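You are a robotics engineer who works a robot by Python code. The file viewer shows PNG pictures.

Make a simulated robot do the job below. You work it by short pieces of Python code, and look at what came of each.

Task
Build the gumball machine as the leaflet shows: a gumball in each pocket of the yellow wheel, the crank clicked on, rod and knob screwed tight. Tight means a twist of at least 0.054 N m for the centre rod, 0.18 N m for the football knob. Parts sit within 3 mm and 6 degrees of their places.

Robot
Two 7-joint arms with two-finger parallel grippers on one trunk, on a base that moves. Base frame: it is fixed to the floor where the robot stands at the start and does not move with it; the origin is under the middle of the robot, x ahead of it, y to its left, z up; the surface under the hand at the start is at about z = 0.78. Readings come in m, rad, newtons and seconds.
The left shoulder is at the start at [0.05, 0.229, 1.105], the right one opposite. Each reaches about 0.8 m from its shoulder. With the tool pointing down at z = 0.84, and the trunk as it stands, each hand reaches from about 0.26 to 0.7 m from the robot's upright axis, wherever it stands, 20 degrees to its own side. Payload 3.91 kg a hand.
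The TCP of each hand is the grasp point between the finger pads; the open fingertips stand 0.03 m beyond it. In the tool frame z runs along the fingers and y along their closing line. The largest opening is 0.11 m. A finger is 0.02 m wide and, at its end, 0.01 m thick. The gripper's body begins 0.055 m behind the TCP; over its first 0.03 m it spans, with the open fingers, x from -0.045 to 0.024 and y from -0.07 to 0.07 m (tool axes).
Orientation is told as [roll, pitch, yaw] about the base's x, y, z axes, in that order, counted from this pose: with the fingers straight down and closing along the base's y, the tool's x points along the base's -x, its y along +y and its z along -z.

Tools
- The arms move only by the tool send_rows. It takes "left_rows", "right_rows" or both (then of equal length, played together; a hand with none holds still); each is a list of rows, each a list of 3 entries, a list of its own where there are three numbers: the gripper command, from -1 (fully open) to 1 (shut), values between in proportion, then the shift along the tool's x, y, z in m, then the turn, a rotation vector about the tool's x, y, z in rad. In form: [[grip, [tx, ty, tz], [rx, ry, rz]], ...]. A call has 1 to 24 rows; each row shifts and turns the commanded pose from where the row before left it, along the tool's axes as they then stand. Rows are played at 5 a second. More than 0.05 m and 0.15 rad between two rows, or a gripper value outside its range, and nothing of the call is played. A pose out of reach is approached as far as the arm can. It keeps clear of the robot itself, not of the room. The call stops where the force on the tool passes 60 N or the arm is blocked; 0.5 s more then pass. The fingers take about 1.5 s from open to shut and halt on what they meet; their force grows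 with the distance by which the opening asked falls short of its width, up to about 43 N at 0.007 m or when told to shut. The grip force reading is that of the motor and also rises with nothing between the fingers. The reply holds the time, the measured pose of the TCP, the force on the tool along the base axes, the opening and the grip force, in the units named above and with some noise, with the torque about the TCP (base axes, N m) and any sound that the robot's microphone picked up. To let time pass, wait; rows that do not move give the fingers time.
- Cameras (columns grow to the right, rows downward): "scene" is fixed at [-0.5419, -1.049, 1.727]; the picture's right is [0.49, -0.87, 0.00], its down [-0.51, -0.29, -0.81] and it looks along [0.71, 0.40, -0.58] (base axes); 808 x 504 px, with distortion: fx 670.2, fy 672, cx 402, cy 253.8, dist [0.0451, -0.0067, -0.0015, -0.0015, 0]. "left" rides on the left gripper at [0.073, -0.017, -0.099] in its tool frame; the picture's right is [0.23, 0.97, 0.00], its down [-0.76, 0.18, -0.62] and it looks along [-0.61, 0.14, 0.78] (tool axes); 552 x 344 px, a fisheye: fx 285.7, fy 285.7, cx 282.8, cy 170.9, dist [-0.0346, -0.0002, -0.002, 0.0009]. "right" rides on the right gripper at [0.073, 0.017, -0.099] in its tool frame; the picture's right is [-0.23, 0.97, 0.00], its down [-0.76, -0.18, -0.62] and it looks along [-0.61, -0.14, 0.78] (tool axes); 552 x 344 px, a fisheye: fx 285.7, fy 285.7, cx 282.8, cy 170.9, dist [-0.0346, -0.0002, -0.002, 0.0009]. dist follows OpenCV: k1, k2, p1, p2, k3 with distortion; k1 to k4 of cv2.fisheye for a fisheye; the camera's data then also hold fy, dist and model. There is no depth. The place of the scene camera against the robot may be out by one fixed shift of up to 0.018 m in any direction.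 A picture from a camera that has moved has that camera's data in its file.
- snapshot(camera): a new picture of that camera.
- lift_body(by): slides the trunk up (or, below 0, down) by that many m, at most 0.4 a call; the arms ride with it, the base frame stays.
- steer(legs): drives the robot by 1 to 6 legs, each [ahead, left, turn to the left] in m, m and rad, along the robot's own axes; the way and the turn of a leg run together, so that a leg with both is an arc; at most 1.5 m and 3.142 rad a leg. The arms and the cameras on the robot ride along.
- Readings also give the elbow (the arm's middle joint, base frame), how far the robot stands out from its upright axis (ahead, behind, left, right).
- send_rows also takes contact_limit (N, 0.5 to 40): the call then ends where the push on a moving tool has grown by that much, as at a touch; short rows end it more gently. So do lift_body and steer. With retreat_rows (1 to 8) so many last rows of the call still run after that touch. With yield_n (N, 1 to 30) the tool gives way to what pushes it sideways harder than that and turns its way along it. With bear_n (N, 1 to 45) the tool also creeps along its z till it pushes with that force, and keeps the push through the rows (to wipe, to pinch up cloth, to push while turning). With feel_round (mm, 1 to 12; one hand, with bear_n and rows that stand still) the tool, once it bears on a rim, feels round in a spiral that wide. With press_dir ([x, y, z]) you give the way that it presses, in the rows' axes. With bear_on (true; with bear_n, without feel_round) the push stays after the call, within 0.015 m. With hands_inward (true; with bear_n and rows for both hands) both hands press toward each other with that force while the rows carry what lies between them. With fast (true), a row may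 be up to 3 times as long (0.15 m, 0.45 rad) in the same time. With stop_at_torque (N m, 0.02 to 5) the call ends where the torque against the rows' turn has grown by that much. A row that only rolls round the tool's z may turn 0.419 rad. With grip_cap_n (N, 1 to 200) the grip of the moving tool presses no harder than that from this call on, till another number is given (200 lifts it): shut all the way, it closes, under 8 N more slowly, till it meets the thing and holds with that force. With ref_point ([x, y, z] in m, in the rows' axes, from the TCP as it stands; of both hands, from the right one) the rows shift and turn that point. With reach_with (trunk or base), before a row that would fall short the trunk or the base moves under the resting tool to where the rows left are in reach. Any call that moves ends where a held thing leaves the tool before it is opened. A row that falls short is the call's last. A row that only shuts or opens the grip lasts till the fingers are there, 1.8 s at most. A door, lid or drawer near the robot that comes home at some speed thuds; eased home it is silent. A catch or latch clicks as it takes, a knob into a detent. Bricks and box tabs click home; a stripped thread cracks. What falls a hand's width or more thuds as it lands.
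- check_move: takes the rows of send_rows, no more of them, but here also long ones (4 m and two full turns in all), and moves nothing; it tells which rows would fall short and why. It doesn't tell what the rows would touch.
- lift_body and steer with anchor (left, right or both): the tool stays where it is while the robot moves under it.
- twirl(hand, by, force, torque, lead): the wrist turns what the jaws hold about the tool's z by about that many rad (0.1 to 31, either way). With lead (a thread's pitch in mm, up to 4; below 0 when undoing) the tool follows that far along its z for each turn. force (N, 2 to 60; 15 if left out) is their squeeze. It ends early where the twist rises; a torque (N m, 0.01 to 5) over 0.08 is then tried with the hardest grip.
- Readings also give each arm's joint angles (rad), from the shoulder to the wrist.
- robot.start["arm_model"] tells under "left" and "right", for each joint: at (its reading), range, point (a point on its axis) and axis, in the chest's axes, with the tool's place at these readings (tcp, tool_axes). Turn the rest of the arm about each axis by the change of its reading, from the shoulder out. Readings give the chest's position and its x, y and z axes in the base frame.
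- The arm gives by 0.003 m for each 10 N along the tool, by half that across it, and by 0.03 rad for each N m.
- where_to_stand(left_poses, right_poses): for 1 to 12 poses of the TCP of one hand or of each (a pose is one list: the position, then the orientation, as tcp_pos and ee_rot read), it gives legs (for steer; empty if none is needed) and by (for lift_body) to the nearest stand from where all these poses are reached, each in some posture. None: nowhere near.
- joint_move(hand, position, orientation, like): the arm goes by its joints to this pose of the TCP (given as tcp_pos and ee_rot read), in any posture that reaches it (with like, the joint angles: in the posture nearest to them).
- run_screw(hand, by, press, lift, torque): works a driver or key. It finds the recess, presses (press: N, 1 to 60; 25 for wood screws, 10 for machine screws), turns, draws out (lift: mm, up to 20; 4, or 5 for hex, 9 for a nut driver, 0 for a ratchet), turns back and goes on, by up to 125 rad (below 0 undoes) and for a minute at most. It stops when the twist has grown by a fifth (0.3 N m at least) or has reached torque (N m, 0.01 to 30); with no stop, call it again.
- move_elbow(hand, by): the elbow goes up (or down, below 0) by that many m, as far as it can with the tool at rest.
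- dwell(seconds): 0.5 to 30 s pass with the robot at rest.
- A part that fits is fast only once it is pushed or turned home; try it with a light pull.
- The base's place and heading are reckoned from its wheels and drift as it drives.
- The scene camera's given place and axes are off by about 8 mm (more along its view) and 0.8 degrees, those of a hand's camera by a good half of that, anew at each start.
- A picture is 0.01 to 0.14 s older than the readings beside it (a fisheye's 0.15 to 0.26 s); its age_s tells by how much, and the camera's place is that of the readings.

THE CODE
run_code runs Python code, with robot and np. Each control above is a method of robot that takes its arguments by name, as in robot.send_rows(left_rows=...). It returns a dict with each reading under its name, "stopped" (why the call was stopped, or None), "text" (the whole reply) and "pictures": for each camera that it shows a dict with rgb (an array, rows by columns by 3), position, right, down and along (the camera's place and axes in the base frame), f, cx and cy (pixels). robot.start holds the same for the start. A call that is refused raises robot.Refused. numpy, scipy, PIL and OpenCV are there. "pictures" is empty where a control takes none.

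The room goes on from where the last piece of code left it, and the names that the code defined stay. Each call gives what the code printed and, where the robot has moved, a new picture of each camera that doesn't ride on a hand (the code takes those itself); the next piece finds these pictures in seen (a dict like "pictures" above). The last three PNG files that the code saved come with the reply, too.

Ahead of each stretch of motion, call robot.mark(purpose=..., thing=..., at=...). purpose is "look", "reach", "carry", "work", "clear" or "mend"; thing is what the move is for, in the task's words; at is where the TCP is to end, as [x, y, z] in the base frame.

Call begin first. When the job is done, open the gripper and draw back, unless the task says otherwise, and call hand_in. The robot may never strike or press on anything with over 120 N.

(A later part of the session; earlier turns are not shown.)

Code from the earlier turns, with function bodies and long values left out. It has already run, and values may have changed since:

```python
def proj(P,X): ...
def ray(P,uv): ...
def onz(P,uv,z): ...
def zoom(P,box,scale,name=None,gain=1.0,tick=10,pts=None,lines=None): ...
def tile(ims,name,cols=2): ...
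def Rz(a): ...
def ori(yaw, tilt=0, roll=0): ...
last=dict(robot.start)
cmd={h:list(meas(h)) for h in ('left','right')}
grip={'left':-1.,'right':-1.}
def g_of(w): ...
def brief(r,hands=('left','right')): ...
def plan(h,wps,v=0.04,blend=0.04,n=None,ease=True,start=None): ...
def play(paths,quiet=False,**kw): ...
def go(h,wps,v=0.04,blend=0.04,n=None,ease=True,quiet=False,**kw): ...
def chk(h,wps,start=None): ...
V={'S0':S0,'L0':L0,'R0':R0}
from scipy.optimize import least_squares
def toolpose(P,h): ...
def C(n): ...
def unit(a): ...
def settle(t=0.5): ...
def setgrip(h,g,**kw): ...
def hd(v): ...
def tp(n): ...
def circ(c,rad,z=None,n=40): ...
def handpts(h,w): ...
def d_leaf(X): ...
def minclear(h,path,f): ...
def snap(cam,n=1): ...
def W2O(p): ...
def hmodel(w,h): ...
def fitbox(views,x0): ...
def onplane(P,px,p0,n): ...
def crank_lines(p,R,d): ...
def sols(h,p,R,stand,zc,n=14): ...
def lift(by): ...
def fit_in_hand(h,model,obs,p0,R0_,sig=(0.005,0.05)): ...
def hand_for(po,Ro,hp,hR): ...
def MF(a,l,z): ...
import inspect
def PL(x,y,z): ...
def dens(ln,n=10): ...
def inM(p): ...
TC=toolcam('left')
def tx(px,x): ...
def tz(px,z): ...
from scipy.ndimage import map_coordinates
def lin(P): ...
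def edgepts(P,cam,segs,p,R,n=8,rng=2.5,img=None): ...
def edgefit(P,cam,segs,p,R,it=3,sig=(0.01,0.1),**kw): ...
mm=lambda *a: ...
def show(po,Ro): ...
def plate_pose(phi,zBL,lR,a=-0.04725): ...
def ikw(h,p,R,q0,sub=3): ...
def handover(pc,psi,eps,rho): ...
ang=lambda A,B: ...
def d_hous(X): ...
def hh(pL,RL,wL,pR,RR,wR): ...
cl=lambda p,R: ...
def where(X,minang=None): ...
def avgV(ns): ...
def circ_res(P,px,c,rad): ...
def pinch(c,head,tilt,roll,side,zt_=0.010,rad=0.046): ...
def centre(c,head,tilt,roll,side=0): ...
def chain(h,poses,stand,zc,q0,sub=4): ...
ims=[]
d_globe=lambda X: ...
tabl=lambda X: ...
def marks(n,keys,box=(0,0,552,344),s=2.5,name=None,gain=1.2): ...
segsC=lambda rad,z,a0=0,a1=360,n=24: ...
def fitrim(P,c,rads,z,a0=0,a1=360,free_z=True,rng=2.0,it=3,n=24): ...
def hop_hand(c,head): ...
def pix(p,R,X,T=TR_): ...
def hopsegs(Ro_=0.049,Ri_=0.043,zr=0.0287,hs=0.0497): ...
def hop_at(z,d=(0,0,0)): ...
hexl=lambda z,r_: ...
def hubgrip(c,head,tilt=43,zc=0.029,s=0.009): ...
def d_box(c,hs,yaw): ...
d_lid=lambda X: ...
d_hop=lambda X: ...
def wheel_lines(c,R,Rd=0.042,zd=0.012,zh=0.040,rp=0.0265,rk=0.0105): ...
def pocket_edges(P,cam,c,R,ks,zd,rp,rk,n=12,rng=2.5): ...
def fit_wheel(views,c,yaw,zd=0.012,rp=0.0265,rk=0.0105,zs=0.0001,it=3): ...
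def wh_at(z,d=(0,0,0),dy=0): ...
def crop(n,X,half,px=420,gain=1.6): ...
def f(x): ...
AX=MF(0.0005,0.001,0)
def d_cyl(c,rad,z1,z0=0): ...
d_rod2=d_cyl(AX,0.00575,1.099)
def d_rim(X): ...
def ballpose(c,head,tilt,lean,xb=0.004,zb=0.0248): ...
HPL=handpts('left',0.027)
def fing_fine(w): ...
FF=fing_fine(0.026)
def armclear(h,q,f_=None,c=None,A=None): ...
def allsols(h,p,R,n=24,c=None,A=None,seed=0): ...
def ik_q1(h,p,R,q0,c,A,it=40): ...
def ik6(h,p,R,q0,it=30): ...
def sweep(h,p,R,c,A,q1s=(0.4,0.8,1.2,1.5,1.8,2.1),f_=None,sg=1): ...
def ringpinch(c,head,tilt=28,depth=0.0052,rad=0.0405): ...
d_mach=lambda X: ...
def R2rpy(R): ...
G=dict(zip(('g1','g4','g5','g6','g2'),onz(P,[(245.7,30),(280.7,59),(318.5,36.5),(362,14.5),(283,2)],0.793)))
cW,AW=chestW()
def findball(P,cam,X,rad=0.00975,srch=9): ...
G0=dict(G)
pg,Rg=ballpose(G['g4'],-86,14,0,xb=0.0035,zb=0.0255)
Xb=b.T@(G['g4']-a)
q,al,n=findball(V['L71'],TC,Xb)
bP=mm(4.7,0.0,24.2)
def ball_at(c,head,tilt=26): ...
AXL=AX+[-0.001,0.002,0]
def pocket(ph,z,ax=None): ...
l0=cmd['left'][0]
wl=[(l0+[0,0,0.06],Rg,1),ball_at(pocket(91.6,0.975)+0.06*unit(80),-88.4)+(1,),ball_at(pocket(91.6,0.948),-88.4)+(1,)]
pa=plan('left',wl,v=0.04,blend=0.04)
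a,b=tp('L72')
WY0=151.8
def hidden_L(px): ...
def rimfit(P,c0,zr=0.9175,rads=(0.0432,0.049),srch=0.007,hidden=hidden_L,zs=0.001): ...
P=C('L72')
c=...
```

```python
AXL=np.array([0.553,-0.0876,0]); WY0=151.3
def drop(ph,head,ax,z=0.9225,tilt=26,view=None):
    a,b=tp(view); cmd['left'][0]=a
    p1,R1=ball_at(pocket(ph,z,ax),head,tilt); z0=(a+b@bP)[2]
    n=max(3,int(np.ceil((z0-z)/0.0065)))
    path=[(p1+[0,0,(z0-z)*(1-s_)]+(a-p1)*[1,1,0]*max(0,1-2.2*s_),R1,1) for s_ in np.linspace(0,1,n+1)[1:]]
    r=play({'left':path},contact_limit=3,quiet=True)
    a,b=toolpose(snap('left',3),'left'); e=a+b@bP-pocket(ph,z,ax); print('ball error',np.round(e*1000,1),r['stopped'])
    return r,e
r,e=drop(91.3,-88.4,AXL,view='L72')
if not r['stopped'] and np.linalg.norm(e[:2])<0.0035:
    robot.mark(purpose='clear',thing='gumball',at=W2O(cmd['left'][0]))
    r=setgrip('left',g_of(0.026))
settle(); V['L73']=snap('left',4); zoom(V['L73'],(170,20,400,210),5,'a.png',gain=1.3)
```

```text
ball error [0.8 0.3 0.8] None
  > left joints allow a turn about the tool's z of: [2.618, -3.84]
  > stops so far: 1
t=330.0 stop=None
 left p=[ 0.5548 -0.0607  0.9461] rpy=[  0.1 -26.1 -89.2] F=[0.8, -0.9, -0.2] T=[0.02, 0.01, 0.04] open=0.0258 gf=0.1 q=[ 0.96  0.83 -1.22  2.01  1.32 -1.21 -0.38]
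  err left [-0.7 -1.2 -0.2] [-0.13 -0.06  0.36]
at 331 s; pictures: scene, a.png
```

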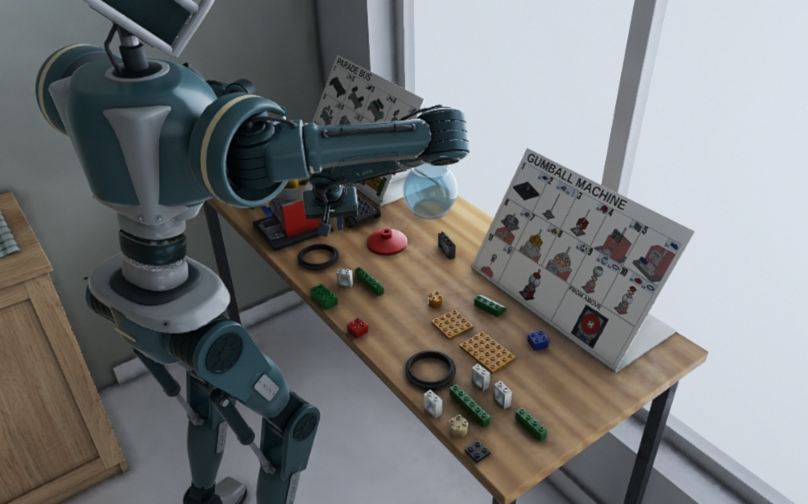

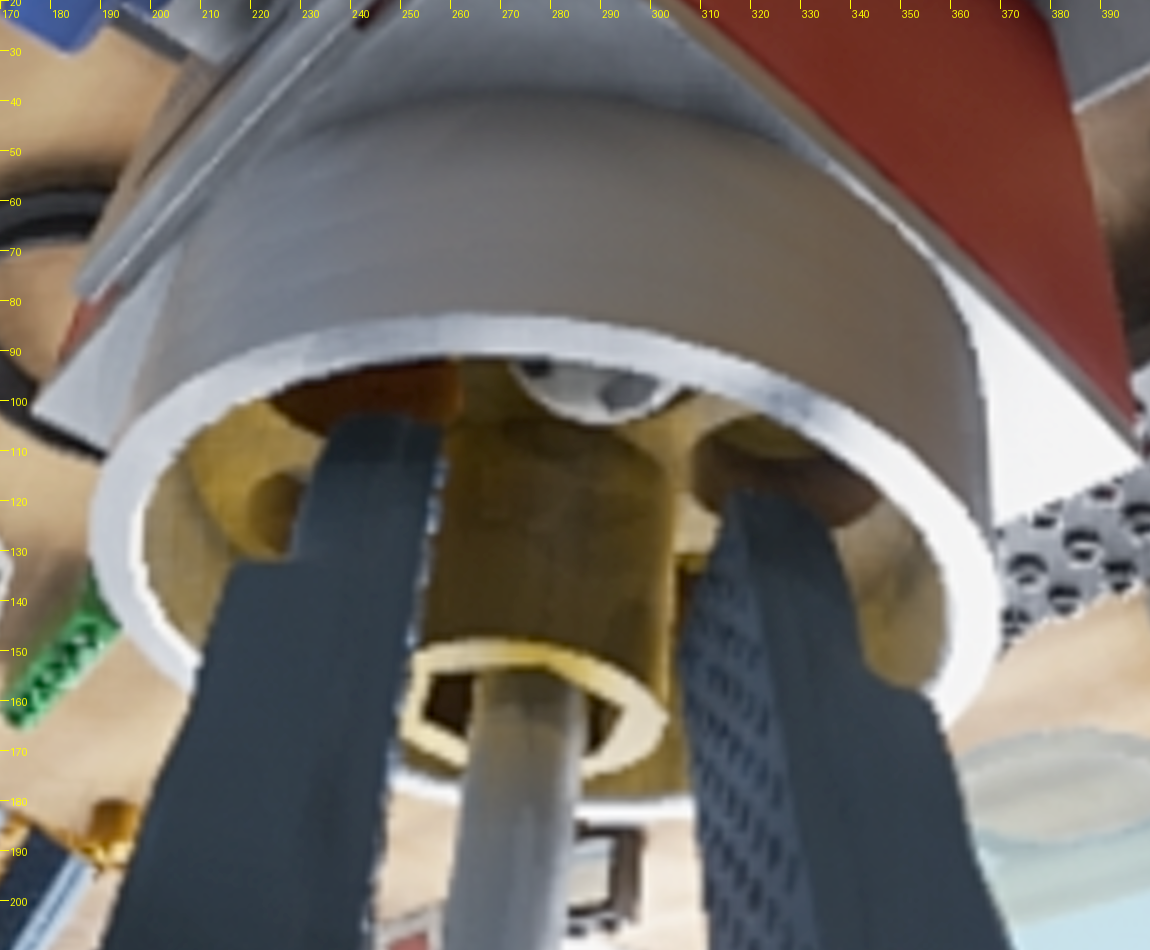

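```python
src=inspect.getsource(findball).replace("blue=(im[...,2]-im[...,0])/(im.sum(2)/3+20)","blue=np.abs(im[...,2]-im[...,0])/(im.sum(2)/3+20)").replace("pr[-1]-pr[0]>0.3","pr[-1]-pr[0]>0.2"); exec(src)
def to_ball(k,head,via=None,tilt=14,back=0.04):
    l0,R0_=cmd['left']; pg,Rg=ballpose(G[k],head,tilt,0,xb=0.004,zb=0.0248)
    wl=[(l0-back*R0_[:,2]+[0,0,0.005],R0_,g_of(0.027))]+(via or [])+[(pg-0.085*Rg[:,2]+0.03*unit(-105)+[0,0,0.015],Rg,g_of(0.033)),(pg-0.04*Rg[:,2],Rg,g_of(0.033))]
    pa=plan('left',wl,v=0.042,blend=0.04); c1=minclear('left',pa,d_rod2); c2=minclear('left',pa,d_mach); print(len(pa),'rod',c1.min(),'mach',c2[1:].min())
    assert c1.min()>7 and c2[1:].min()>5
    robot.mark(purpose='reach',thing='gumball',at=W2O(pg))
    r=play({'left':pa},quiet=True); settle(); brief(last,['left']); return r
def see_ball(k,name):
    V[name]=snap('left',5); P=C(name); q,al,n=findball(P,P,G[k],rad=0.0102); X=onz(P,q,0.793)[0]
    print(k,np.round(q,1),n,'shift',np.round((X-G[k])*1000,1),'dia',round(2000*np.sin(al)*np.linalg.norm(X-P['position']),1))
    t=np.linspace(0,6.283,40); return X,zoom(P,(190,0,390,150),4,gain=1.3,lines=[q+al*P['f']*np.c_[np.cos(t),np.sin(t)]])
r=to_ball('g5',-118)
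X,I=see_ball('g5','L74'); I.save('a.png')
```

```text
12 rod 16.0 mach 39.0
t=334.1 stop=None
 left p=[0.6809 0.2881 0.8548] rpy=[  -0.2  -14.  -118.7] F=[-0.7, 0.5, -0.4] T=[0.02, -0.01, 0.0] open=0.0330 gf=0.0 q=[ 0.99  0.93 -1.17  0.9   1.57 -1.42 -2.08]
g5 [289.6  95.3] 36 shift [ 0.4 -0.9  0. ] dia 20.3
at 334 s; pictures: scene, a.png
```

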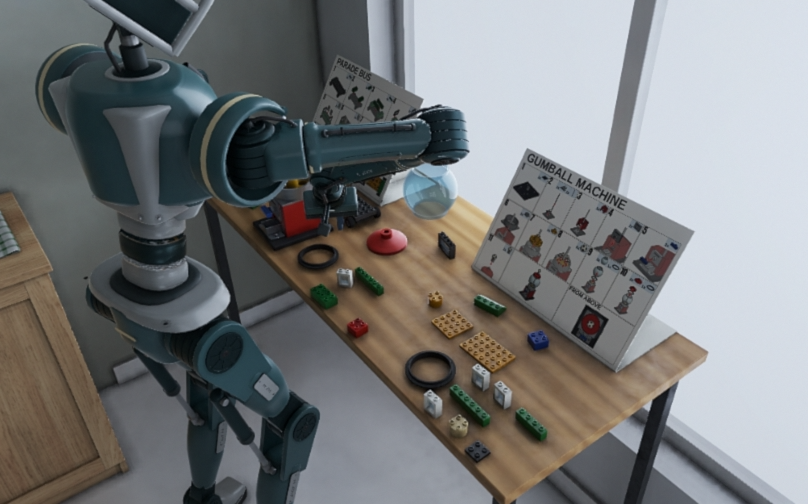

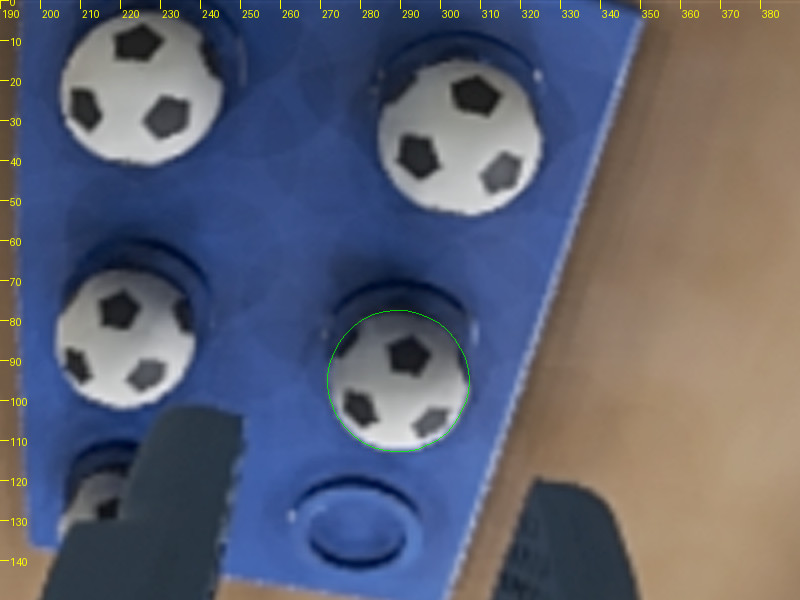

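```python
P=C('L74')
for k in ('g2','g3','g6'):
    q,al,n=findball(P,P,G[k],rad=0.0102); Y=onz(P,q,0.793)[0]; print(k,n,np.round((Y-G[k])*1000,1)); G[k]=Y
def grab(X,view,head,tilt=14,xb=0.004):
    global bP
    a,b=tp(view); cmd['left'][0]=a
    pg,Rg=ballpose(X,head,tilt,0,xb=xb,zb=0.0248); d0=(pg-a)@Rg[:,2]
    r=play({'left':[(pg-d*Rg[:,2],Rg,g_of(0.030)) for d in (d0*0.68,d0*0.3,d0*0.07,0)]},quiet=True)
    r=setgrip('left',1,grip_cap_n=12,quiet=True)
    a,b=toolpose(snap('left',3),'left'); bP=b.T@(X-a); bP[1]=0; print('ball in tool',np.round(bP*1000,1),'opening',r['left_opening'],r['left_wrist_force'])
    return r
def carry(ph,head,tilt=26,z=0.948,via=None,zt=0.9225):
    l0,R0_=cmd['left']
    wl=[(l0+[0,0,0.06],R0_,1)]+(via if via is not None else [ball_at(pocket(ph,z+0.027)+0.06*unit(ph+0.5*((70-ph+180)%360-180)),head,tilt)+(1,)])+[ball_at(pocket(ph,z),head,tilt)+(1,)]
    pa=plan('left',wl,v=0.042,blend=0.04); c1=minclear('left',pa,d_rod2); c2=minclear('left',pa,d_mach); c3=minclear('left',pa,d_leaf); print(len(pa),'rod',c1[-6:],'mach',c2.min(),'leaf',c3.min())
    return pa
def see_cup(name,ph):
    V[name]=snap('left',6); P=C(name); c,e=rimfit(P,AXL,zr=0.9185,zs=0.0002); a,b=tp(name)
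    q=np.array(last['left_joint angles']); print('cup',np.round(c,4),e,'ball vs pocket',np.round((a+b@bP-pocket(ph,0.9225,c*[1,1,0]))*1000,1),'arm',armclear('left',q),np.round(q,2))
    I=zoom(P,(170,0,400,190),5,gain=1.3,lines=[proj(P,circ(c,r_)) for r_ in (0.0432,0.049)]+[proj(P,l) for l in wheel_lines(c-[0,0,0.029],Rz(WY0),zd=0.011,zh=0.0385,rp=0.0275,rk=0.0108)[4:]])
    return c*[1,1,0],I
r=grab(X,'L74',-118)
pa=carry(31.3,-148.7)
if 0.016<r['left_opening']<0.021 and minclear('left',pa,d_rod2).min()>6:
    robot.mark(purpose='carry',thing='gumball',at=W2O(ball_at(pocket(31.3,0.9225),-148.7)[0]))
    r=play({'left':pa},quiet=True); settle()
    ax,I=see_cup('L75',31.3); I.save('a.png')
```

```text
g2 36 [ 0.9 -1.7  0. ]
g3 31 [ 0.8 -1.3  0. ]
g6 36 [ 0.3 -0.6  0. ]
ball in tool [ 3.6  0.  25.6] opening 0.0188 [0.4, -0.3, 0.4]
13 rod [142. 110.  76.  40.  16.   5.] mach 24.0 leaf 232.0
at 337 s; pictures: scene
```

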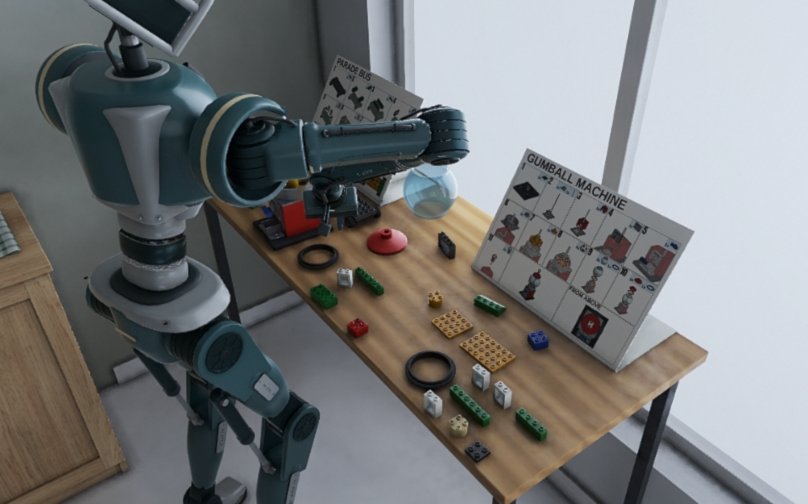

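```python
def minclear(h,path,f):
    w0=last[h+'_opening']
    return np.round([1000*min(f(p+P@R.T).min() for P in handpts(h,w0 if g>0.99 else 0.055*(1-g)).values()) for p,R,g in path])
d_rod2=d_cyl(AXL,0.00575,1.099); d_hub=d_cyl(AXL,0.0145,0.928)
pa=carry(31.3,-148.7)
if minclear('left',pa,d_rod2).min()>7:
    robot.mark(purpose='carry',thing='gumball',at=W2O(ball_at(pocket(31.3,0.9225),-148.7)[0]))
    r=play({'left':pa},quiet=True); settle()
    ax,I=see_cup('L75',31.3); I.save('a.png')
```

```text
13 rod [143. 109.  77.  43.  20.  11.] mach 24.0 leaf 232.0
cup [ 0.5539 -0.0844  0.9193] 0.53 ball vs pocket [ 0.6 -1.5 28.3] arm (76, 54, 245) [ 1.16  0.53 -1.23  1.53  1.67 -1.66 -1.54]
at 340 s; pictures: scene, a.png
```

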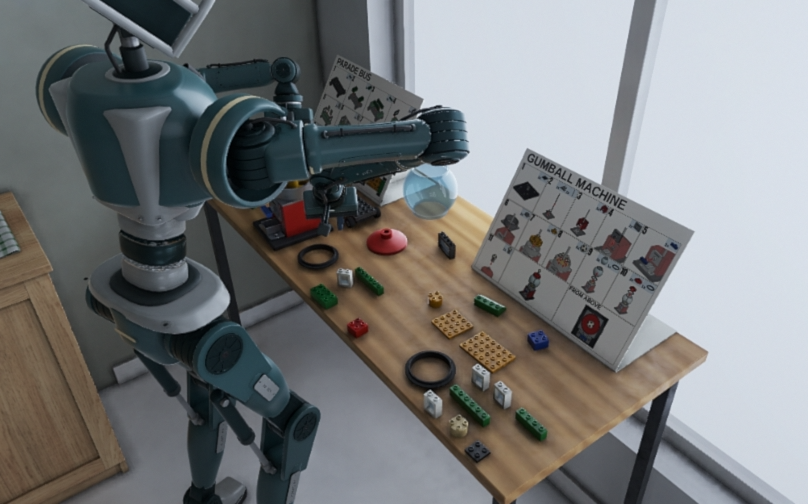

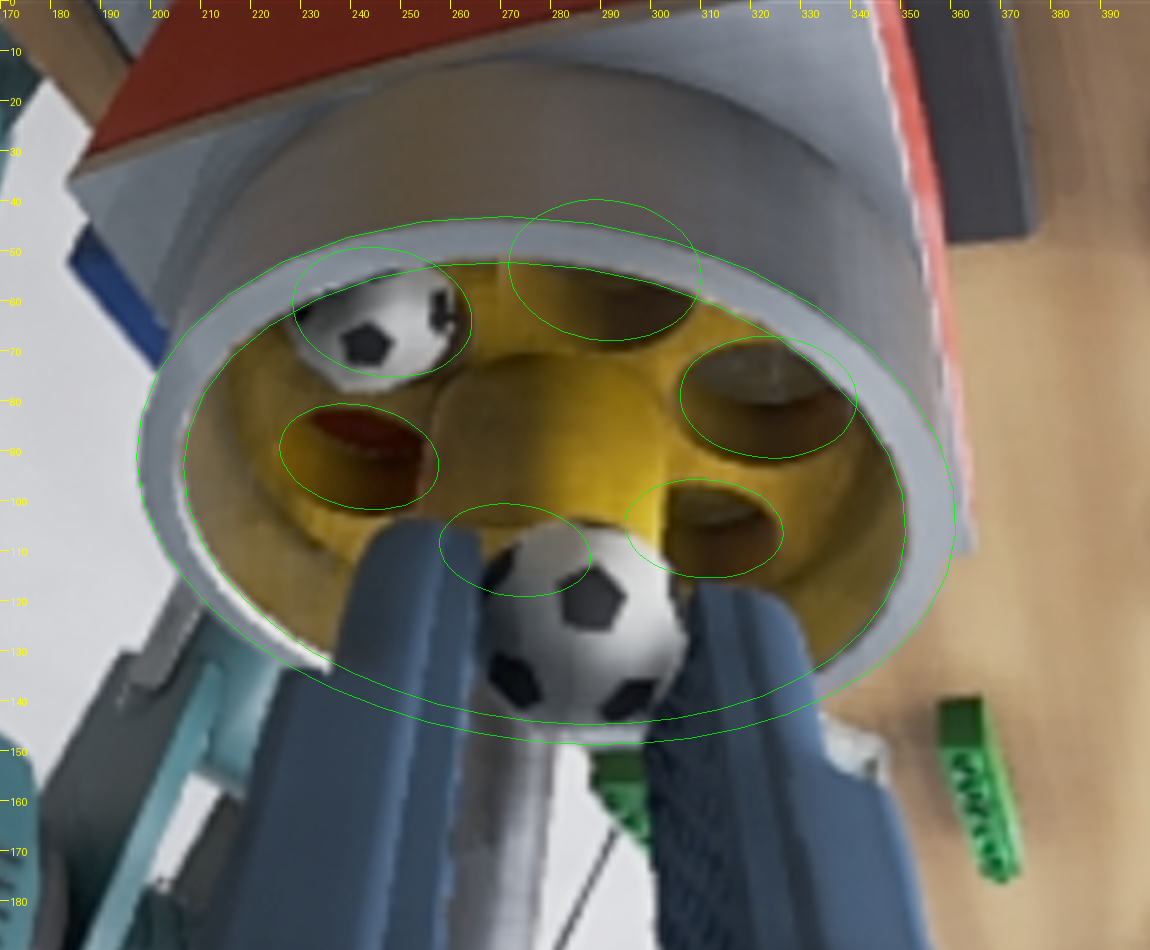

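```python
ax=ax+0.0008*unit(-148.7)
r,e=drop(31.3,-148.7,ax,view='L75')
if not r['stopped'] and np.linalg.norm(e[:2])<0.0035:
    robot.mark(purpose='clear',thing='gumball',at=W2O(cmd['left'][0]))
    r=setgrip('left',g_of(0.026),quiet=True)
settle(); V['L76']=snap('left',4); zoom(V['L76'],(170,20,400,210),4,'a.png',gain=1.3)
def d_rim(X):
    dr=0.0432-np.linalg.norm(X[:,:2]-AXL[:2],axis=1); dr=np.maximum(dr,-dr-0.006); dz=X[:,2]-0.9185
    return np.where((dr>0)&(dz>0),np.hypot(dr,dz),np.maximum(dr,dz))
for dl in (25,35,45):
  for tilt,xb in ((28,0.002),(30,-0.001),(32,-0.004)):
    out=[]
    for z in (0.926,0.930,0.934,0.938):
        p,R=ballpose(pocket(-28.7,z),151.3+dl,tilt,0,xb=xb); X=p+FF@R.T
        out.append('%.3f hub %.1f rim %.1f'%(z,1000*d_hub(X).min(),1000*d_rim(X).min()))
    print(dl,tilt,xb,' | '.join(out),{k:round(1000*d_rod2(p+P_@R.T).min()) for k,P_ in HPL.items() if k in('block','fing','body')})
for ph,dl in ((-28.7,25),(-28.7,35),(-88.7,-35),(-88.7,-45),(-88.7,-55),(-148.7,0),(-148.7,-20)):
    print(ph,dl,sweep('left',*ballpose(pocket(ph,0.934),ph+180+dl,31,0,xb=-0.003),cW,AW,(1.0,1.3,1.6,1.9)))
```

```text
ball error [ 0.8 -1.  -1.7] None
25 28 0.002 0.926 hub -1.2 rim -0.8 | 0.930 hub 1.6 rim 3.2 | 0.934 hub 5.1 rim 7.2 | 0.938 hub 8.6 rim 11.2 {'body': 34, 'block': 16, 'fing': 6}
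25 30 -0.001 0.926 hub 0.1 rim -2.5 | 0.930 hub 1.9 rim 1.5 | 0.934 hub 5.2 rim 5.5 | 0.938 hub 8.7 rim 9.5 {'body': 39, 'block': 22, 'fing': 9}
25 32 -0.004 0.926 hub 2.6 rim -3.0 | 0.930 hub 2.7 rim -0.3 | 0.934 hub 5.4 rim 3.7 | 0.938 hub 8.9 rim 7.7 {'body': 45, 'block': 27, 'fing': 11}
35 28 0.002 0.926 hub -2.3 rim -0.8 | 0.930 hub 0.5 rim 3.2 | 0.934 hub 3.9 rim 7.2 | 0.938 hub 7.4 rim 11.2 {'body': 31, 'block': 13, 'fing': 4}
35 30 -0.001 0.926 hub -2.0 rim -2.5 | 0.930 hub 0.6 rim 1.5 | 0.934 hub 4.0 rim 5.5 | 0.938 hub 7.5 rim 9.5 {'body': 37, 'block': 19, 'fing': 6}
35 32 -0.004 0.926 hub 0.2 rim -2.9 | 0.930 hub 0.8 rim -0.3 | 0.934 hub 4.2 rim 3.7 | 0.938 hub 7.5 rim 7.7 {'body': 42, 'block': 25, 'fing': 9}
45 28 0.002 0.926 hub -3.1 rim -0.8 | 0.930 hub -0.6 rim 3.2 | 0.934 hub 2.4 rim 7.2 | 0.938 hub 6.0 rim 11.2 {'body': 28, 'block': 10, 'fing': 1}
45 30 -0.001 0.926 hub -2.8 rim -2.5 | 0.930 hub -0.3 rim 1.5 | 0.934 hub 2.5 rim 5.5 | 0.938 hub 6.0 rim 9.5 {'body': 34, 'block': 16, 'fing': 3}
45 32 -0.004 0.926 hub -2.9 rim -2.9 | 0.930 hub -0.3 rim -0.3 | 0.934 hub 2.5 rim 3.7 | 0.938 hub 5.9 rim 7.7 {'body': 39, 'block': 22, 'fing': 6}
-28.7 25  | q2 0.1 q6 -2.1 q7 -2.2 m-0.12 c30 | q2 0.2 q6 -1.8 q7 -2.2 m0.20 c49 | q2 0.2 q6 -1.5 q7 -2.3 m0.48 c59 | q2 -0.1 q6 -1.3 q7 -2.7 m-0.18 c61
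-28.7 35  | q2 0.2 q6 -2.0 q7 -2.0 m-0.04 c44 | q2 0.3 q6 -1.7 q7 -2.0 m0.28 c59 | q2 0.3 q6 -1.5 q7 -2.2 m0.55 c66 | q2 -0.0 q6 -1.2 q7 -2.5 m-0.12 c66
-88.7 -35  | q2 0.1 q6 -2.2 q7 2.4 m-0.21 c15 | q2 0.1 q6 -2.0 q7 2.6 m0.02 c9 | q2 0.0 q6 -1.7 q7 2.8 m0.32 c30 | q2 -0.1 q6 -1.3 q7 2.8 m0.26 c59
-88.7 -45  | q2 0.1 q6 -2.2 q7 2.3 m-0.16 c24 | q2 0.1 q6 -2.0 q7 2.5 m0.06 c17 | q2 0.1 q6 -1.7 q7 2.7 m0.34 c33 | q2 -0.1 q6 -1.3 q7 2.7 m0.30 c60
-88.7 -55  | q2 0.2 q6 -2.1 q7 2.1 m-0.11 c33 | q2 0.2 q6 -1.9 q7 2.4 m0.10 c26 | q2 0.1 q6 -1.6 q7 2.5 m0.37 c38 | q2 -0.1 q6 -1.3 q7 2.6 m0.33 c60
-148.7 0  | q2 0.2 q6 -2.1 q7 2.1 m-0.11 c56 | q2 0.2 q6 -1.9 q7 2.4 m0.09 c48 | q2 0.2 q6 -1.6 q7 2.6 m0.36 c54 | q2 -0.0 q6 -1.3 q7 2.7 m0.34 c72
-148.7 -20  | q2 0.4 q6 -2.0 q7 1.8 m0.05 c73 | q2 0.3 q6 -1.8 q7 2.1 m0.22 c68 | q2 0.3 q6 -1.6 q7 2.3 m0.36 c69 | q2 0.1 q6 -1.2 q7 2.5 m0.31 c77
at 343 s; pictures: scene, a.png
```

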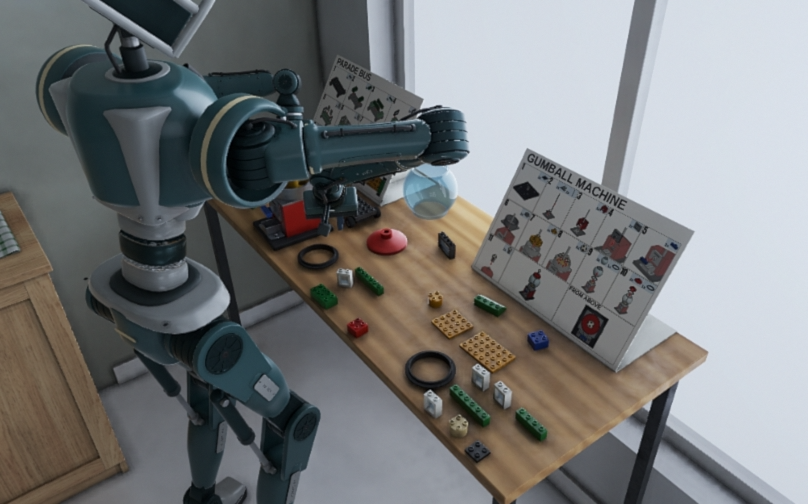

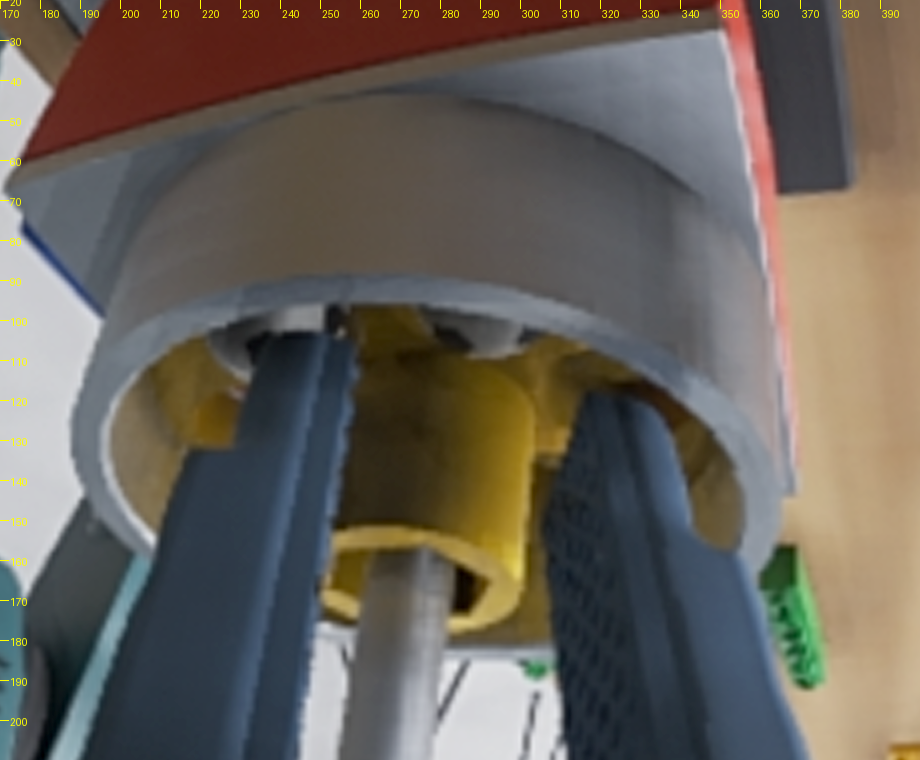

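```python
r=to_ball('g1',-135)
X,I=see_ball('g1','L77'); I.save('a.png')
```

```text
12 rod 19.0 mach 36.0
t=346.3 stop=None
 left p=[0.6305 0.2687 0.8544] rpy=[   0.1  -14.1 -135.7] F=[-0.1, -0.1, 0.3] T=[0.02, -0.03, -0.02] open=0.0326 gf=0.1 q=[ 0.93  1.07 -1.23  1.23  1.58 -1.39 -2.18]
g1 [288.   94.9] 35 shift [-0.6 -1.8  0. ] dia 20.7
at 346 s; pictures: scene, a.png
```

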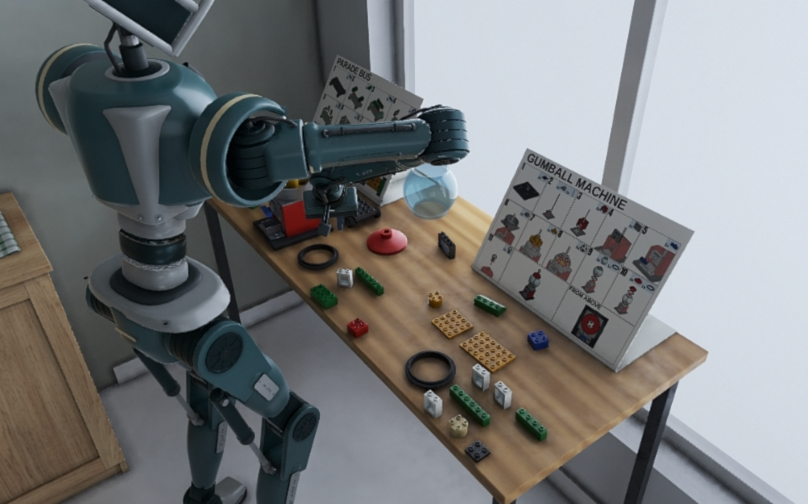

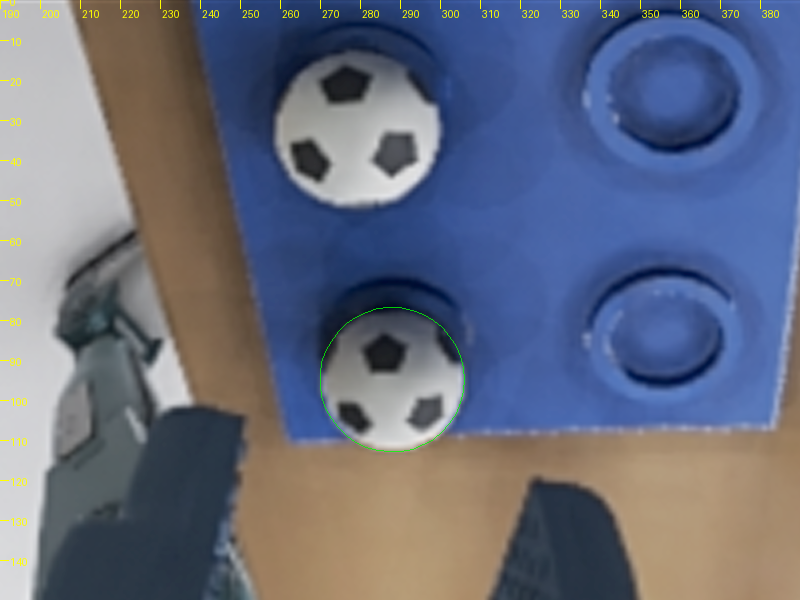

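```python
r=grab(X,'L77',-135,xb=0.0005)
HD3=-186.7
pa=carry(-28.7,HD3,tilt=28,z=0.958,via=[ball_at(pocket(-28.7,0.985)+0.07*unit(35),-175,26)+(1,)])
chk('left',[(p,R) for p,R,g in pa])
if 0.016<r['left_opening']<0.021 and minclear('left',pa,d_rod2).min()>6:
    robot.mark(purpose='carry',thing='gumball',at=W2O(ball_at(pocket(-28.7,0.9325),HD3,28)[0]))
    r=play({'left':pa},quiet=True); settle(); print(r['stopped'])
    ax,I=see_cup('L78',-28.7); I.save('a.png')
```

```text
ball in tool [ 1.9  0.  25.2] opening 0.0211 [0.0, 0.0, -0.2]
13 rod [112.  85.  65.  38.  18.   7.] mach 32.0 leaf 176.0
every row is in reach
at 349 s; pictures: scene
```

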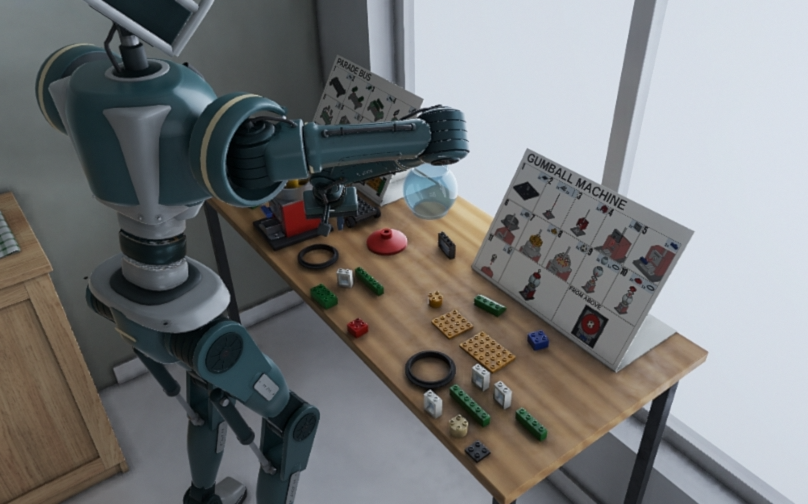

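```python
settle(); brief(last,['left']); V['L78']=snap('left',4); zoom(V['L78'],(230,70,340,170),8,'a.png',gain=1.3,pts=proj(TC,[bP]))
```

```text
t=349.2 stop=None
 left p=[0.6274 0.2611 0.8174] rpy=[   0.1  -14.1 -135.7] F=[0.5, 0.1, 0.8] T=[-0.01, 0.02, -0.01] open=0.0208 gf=10.9 q=[ 0.87  1.02 -1.24  1.17  1.56 -1.32 -2.2 ]
at 349 s; pictures: scene, a.png
```

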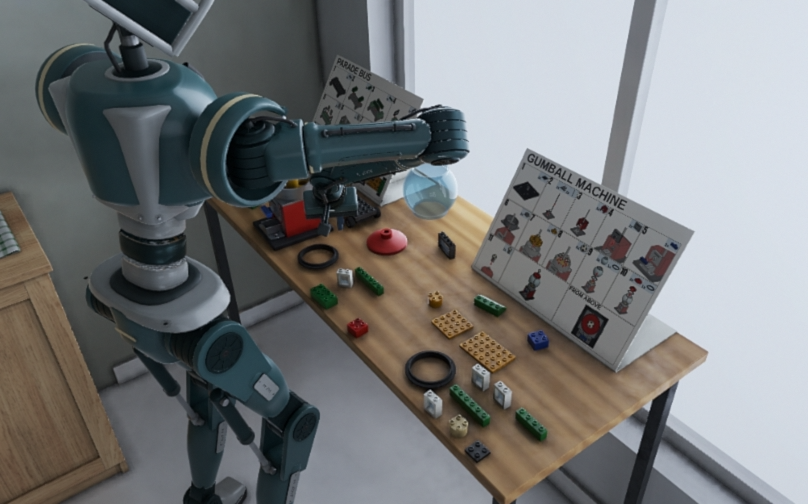

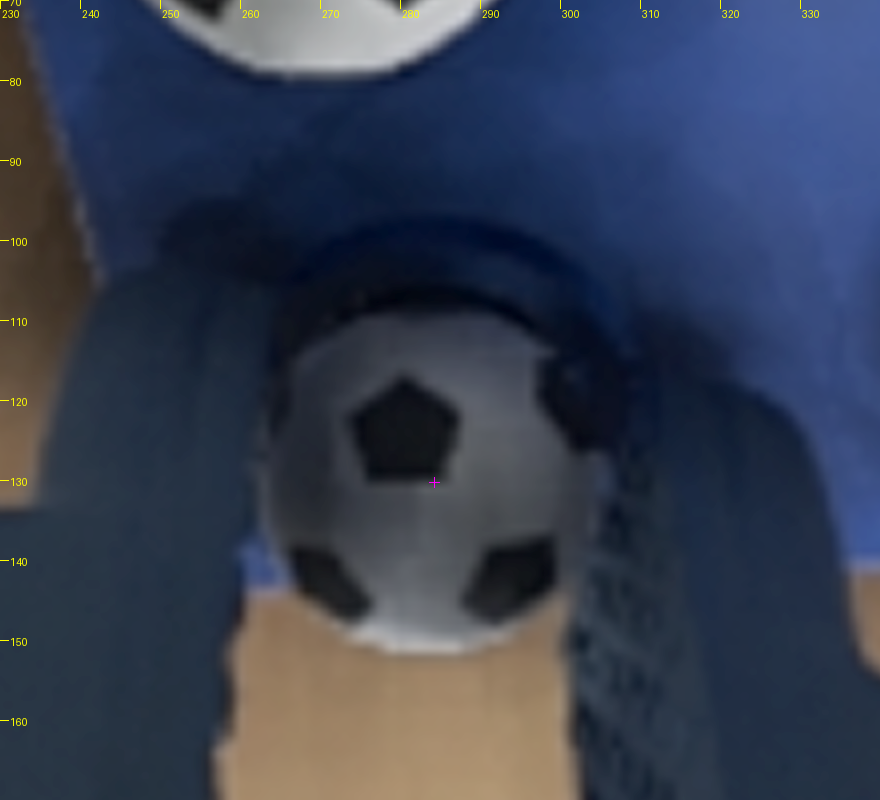

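```python
import inspect
print(cmd, grip, X, bP, G)
snap('left',79)
```

```text
{'left': [array([0.6178, 0.2697, 0.8172]), array([[ 0.6861,  0.7071, -0.1711],
       [ 0.6861, -0.7071, -0.1711],
       [-0.2419,  0.    , -0.9703]])], 'right': [array([ 0.457 , -0.2784,  0.9155]), array([[-0.6958, -0.6157,  0.3699],
       [-0.5436,  0.788 ,  0.289 ],
       [-0.4695, -0.    , -0.8829]])]} {'left': 1, 'right': np.float64(0.6363636363636364)} [0.6139 0.2658 0.793 ] [0.0019 0.     0.0252] {'g1': array([0.6145, 0.2676, 0.793 ]), 'g4': array([0.6507, 0.2505, 0.793 ]), 'g5': array([0.6673, 0.2869, 0.793 ]), 'g6': array([0.6844, 0.3219, 0.793 ]), 'g2': array([0.6317, 0.3027, 0.793 ]), 'g3': array([0.6485, 0.3386, 0.793 ])}
at 349 s; pictures: none, as the robot has not moved
```

```python
V['L79']=snap('left',79)
P=C('L79')
from PIL import Image
```

```text
at 349 s; pictures: none, as the robot has not moved
```

```python
zoom(P,(190,40,390,190),5,'a.png',gain=1.3)
Image.fromarray(P['rgb']).resize((1104,688)).save('b.png')
print(tp('L79'))
```

```text
(array([0.6178, 0.2681, 0.8179]), array([[ 0.683 ,  0.7102, -0.1705],
       [ 0.6881, -0.704 , -0.176 ],
       [-0.2451,  0.0029, -0.9695]]))
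at 349 s; pictures: a.png, b.png
```

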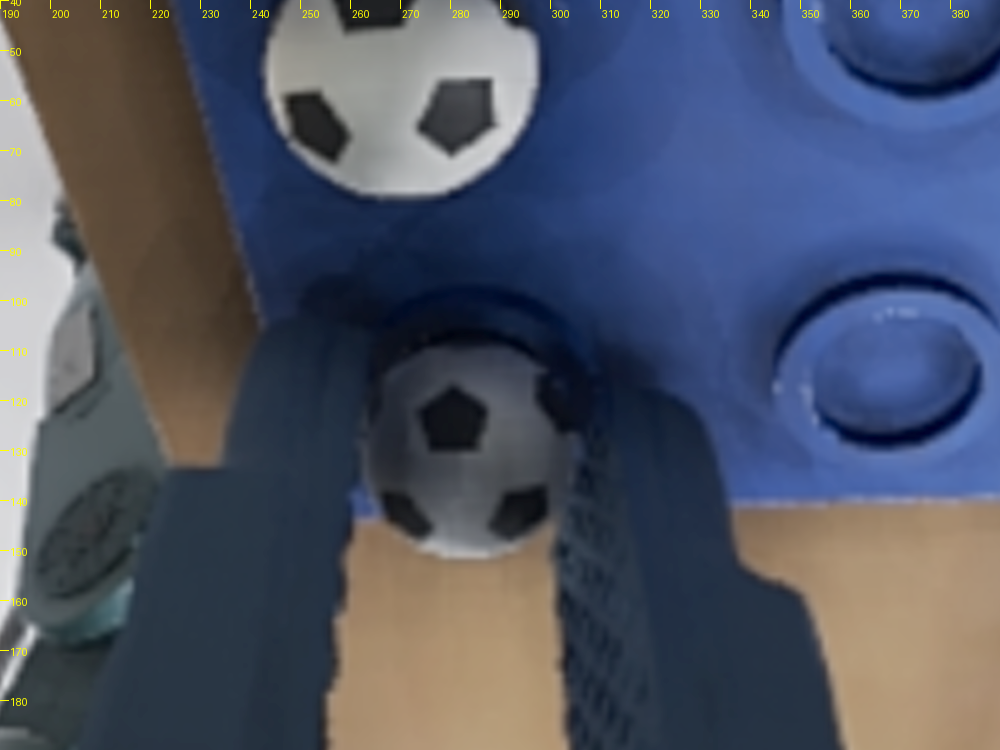

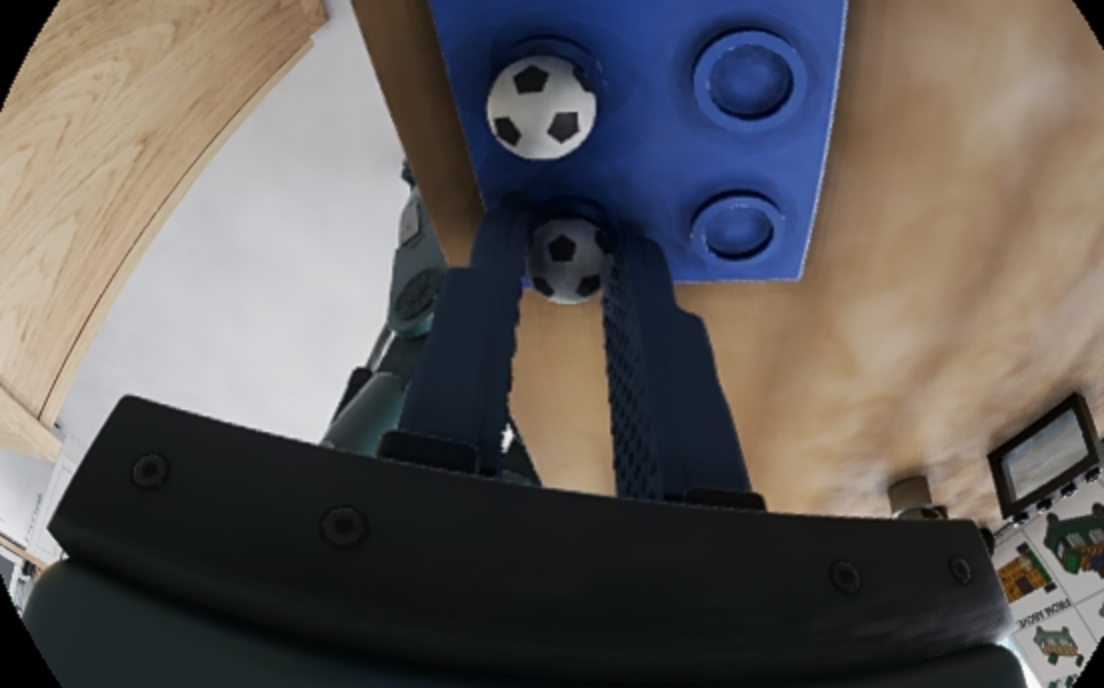

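```python
a,b=tp('L79'); cmd['left'][0]=a
Rg=cmd['left'][1]
pg=X-Rg@[0.0035,0,0.0258]
print(np.round((pg-a)*1000,1))
robot.mark(purpose='mend',thing='gumball',at=W2O(pg))
r=play({'left':[(a,Rg,g_of(0.026)),(pg,Rg,g_of(0.026))]},quiet=True)
r=setgrip('left',1,grip_cap_n=12,quiet=True)
V['L80']=snap('left',3); a,b=tp('L80'); bP=b.T@(X-a); bP[1]=0; print('ball in tool',np.round(bP*1000,1),'opening',r['left_opening'],r['left_wrist_force'])
zoom(C('L80'),(190,40,390,190),5,'a.png',gain=1.3)
```

```text
[-1.9 -0.2  1. ]
ball in tool [ 3.7  0.  25.2] opening 0.0207 [-0.1, 0.2, -0.3]
at 351 s; pictures: scene, a.png
```

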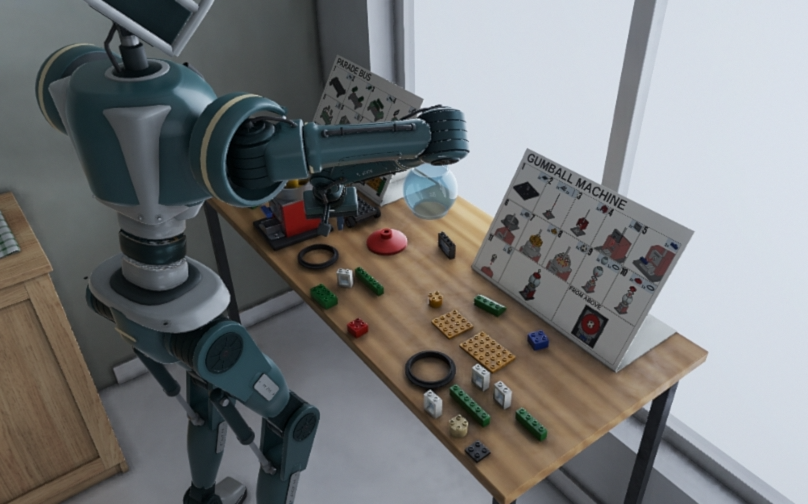

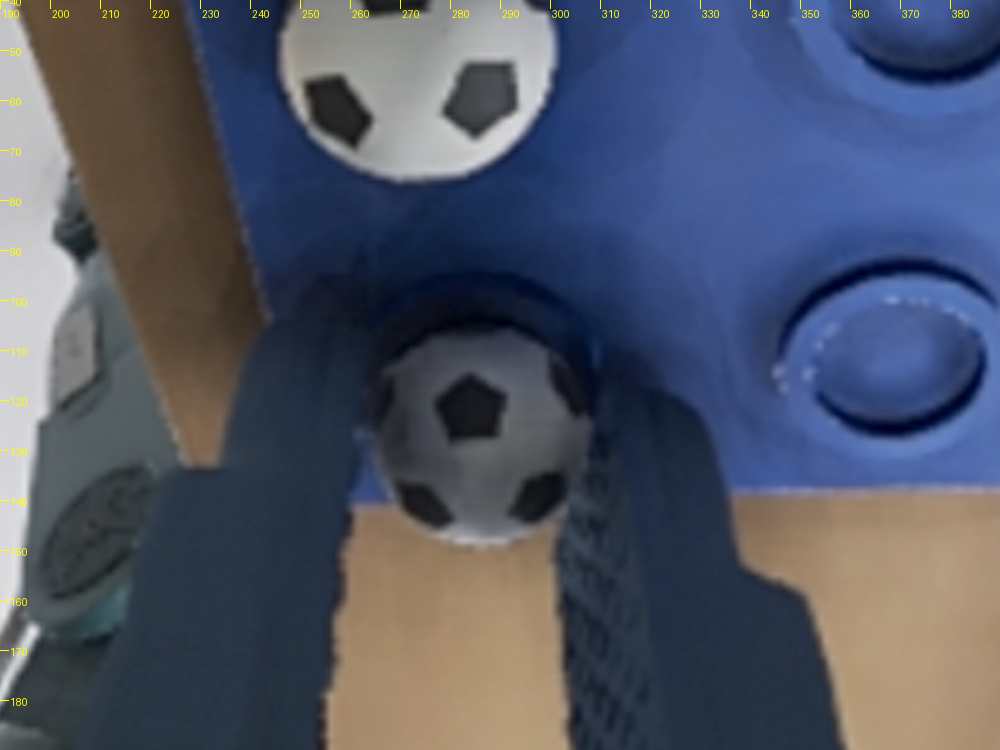

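```python
print([k for k in V if k.startswith('L7') or k.startswith('L8') or k.startswith('L6')])
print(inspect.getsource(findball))
ims=[]
for k in [k for k in V if k.startswith('L7') or k.startswith('L8')]:
    a,b=tp(k); print(k,np.round(a,4),np.round(b[:,2],3))
    ims.append(zoom(C(k),(230,70,340,170),3.5,gain=1.5))
tile(ims,'a.png',cols=4)
```

```text
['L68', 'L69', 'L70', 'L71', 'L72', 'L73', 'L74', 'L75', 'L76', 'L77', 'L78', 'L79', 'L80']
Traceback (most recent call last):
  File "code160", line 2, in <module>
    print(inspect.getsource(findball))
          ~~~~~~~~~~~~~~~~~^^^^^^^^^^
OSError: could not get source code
at 351 s; pictures: none, as the robot has not moved
```

```python
ims=[]
for k in [k for k in V if k.startswith('L7') or k.startswith('L8') or k=='L69']:
    a,b=tp(k); print(k,np.round(a,4),np.round(b[:,2],3))
    ims.append(zoom(C(k),(230,70,340,170),3.5,gain=1.5))
tile(ims,'a.png',cols=4)
```

```text
L69 [0.6436 0.3132 0.9232] [ 0.082 -0.458 -0.885]
L70 [0.6501 0.2697 0.8903] [ 0.018 -0.243 -0.97 ]
L71 [0.6501 0.2516 0.8177] [ 0.015 -0.243 -0.97 ]
L72 [ 0.5568 -0.0536  0.9725] [ 0.014 -0.441 -0.897]
L73 [ 0.5529 -0.0536  0.9471] [ 0.017 -0.439 -0.899]
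L74 [0.6708 0.2972 0.8548] [-0.115 -0.212 -0.97 ]
L75 [ 0.5849 -0.0673  0.9754] [-0.377 -0.237 -0.896]
L76 [ 0.5848 -0.0681  0.9457] [-0.378 -0.231 -0.896]
L77 [0.6208 0.2755 0.855 ] [-0.17  -0.175 -0.97 ]
L78 [0.6178 0.2681 0.8179] [-0.171 -0.176 -0.97 ]
L79 [0.6178 0.2681 0.8179] [-0.171 -0.176 -0.97 ]
L80 [0.6162 0.2672 0.8183] [-0.17  -0.176 -0.97 ]
at 351 s; pictures: a.png
```

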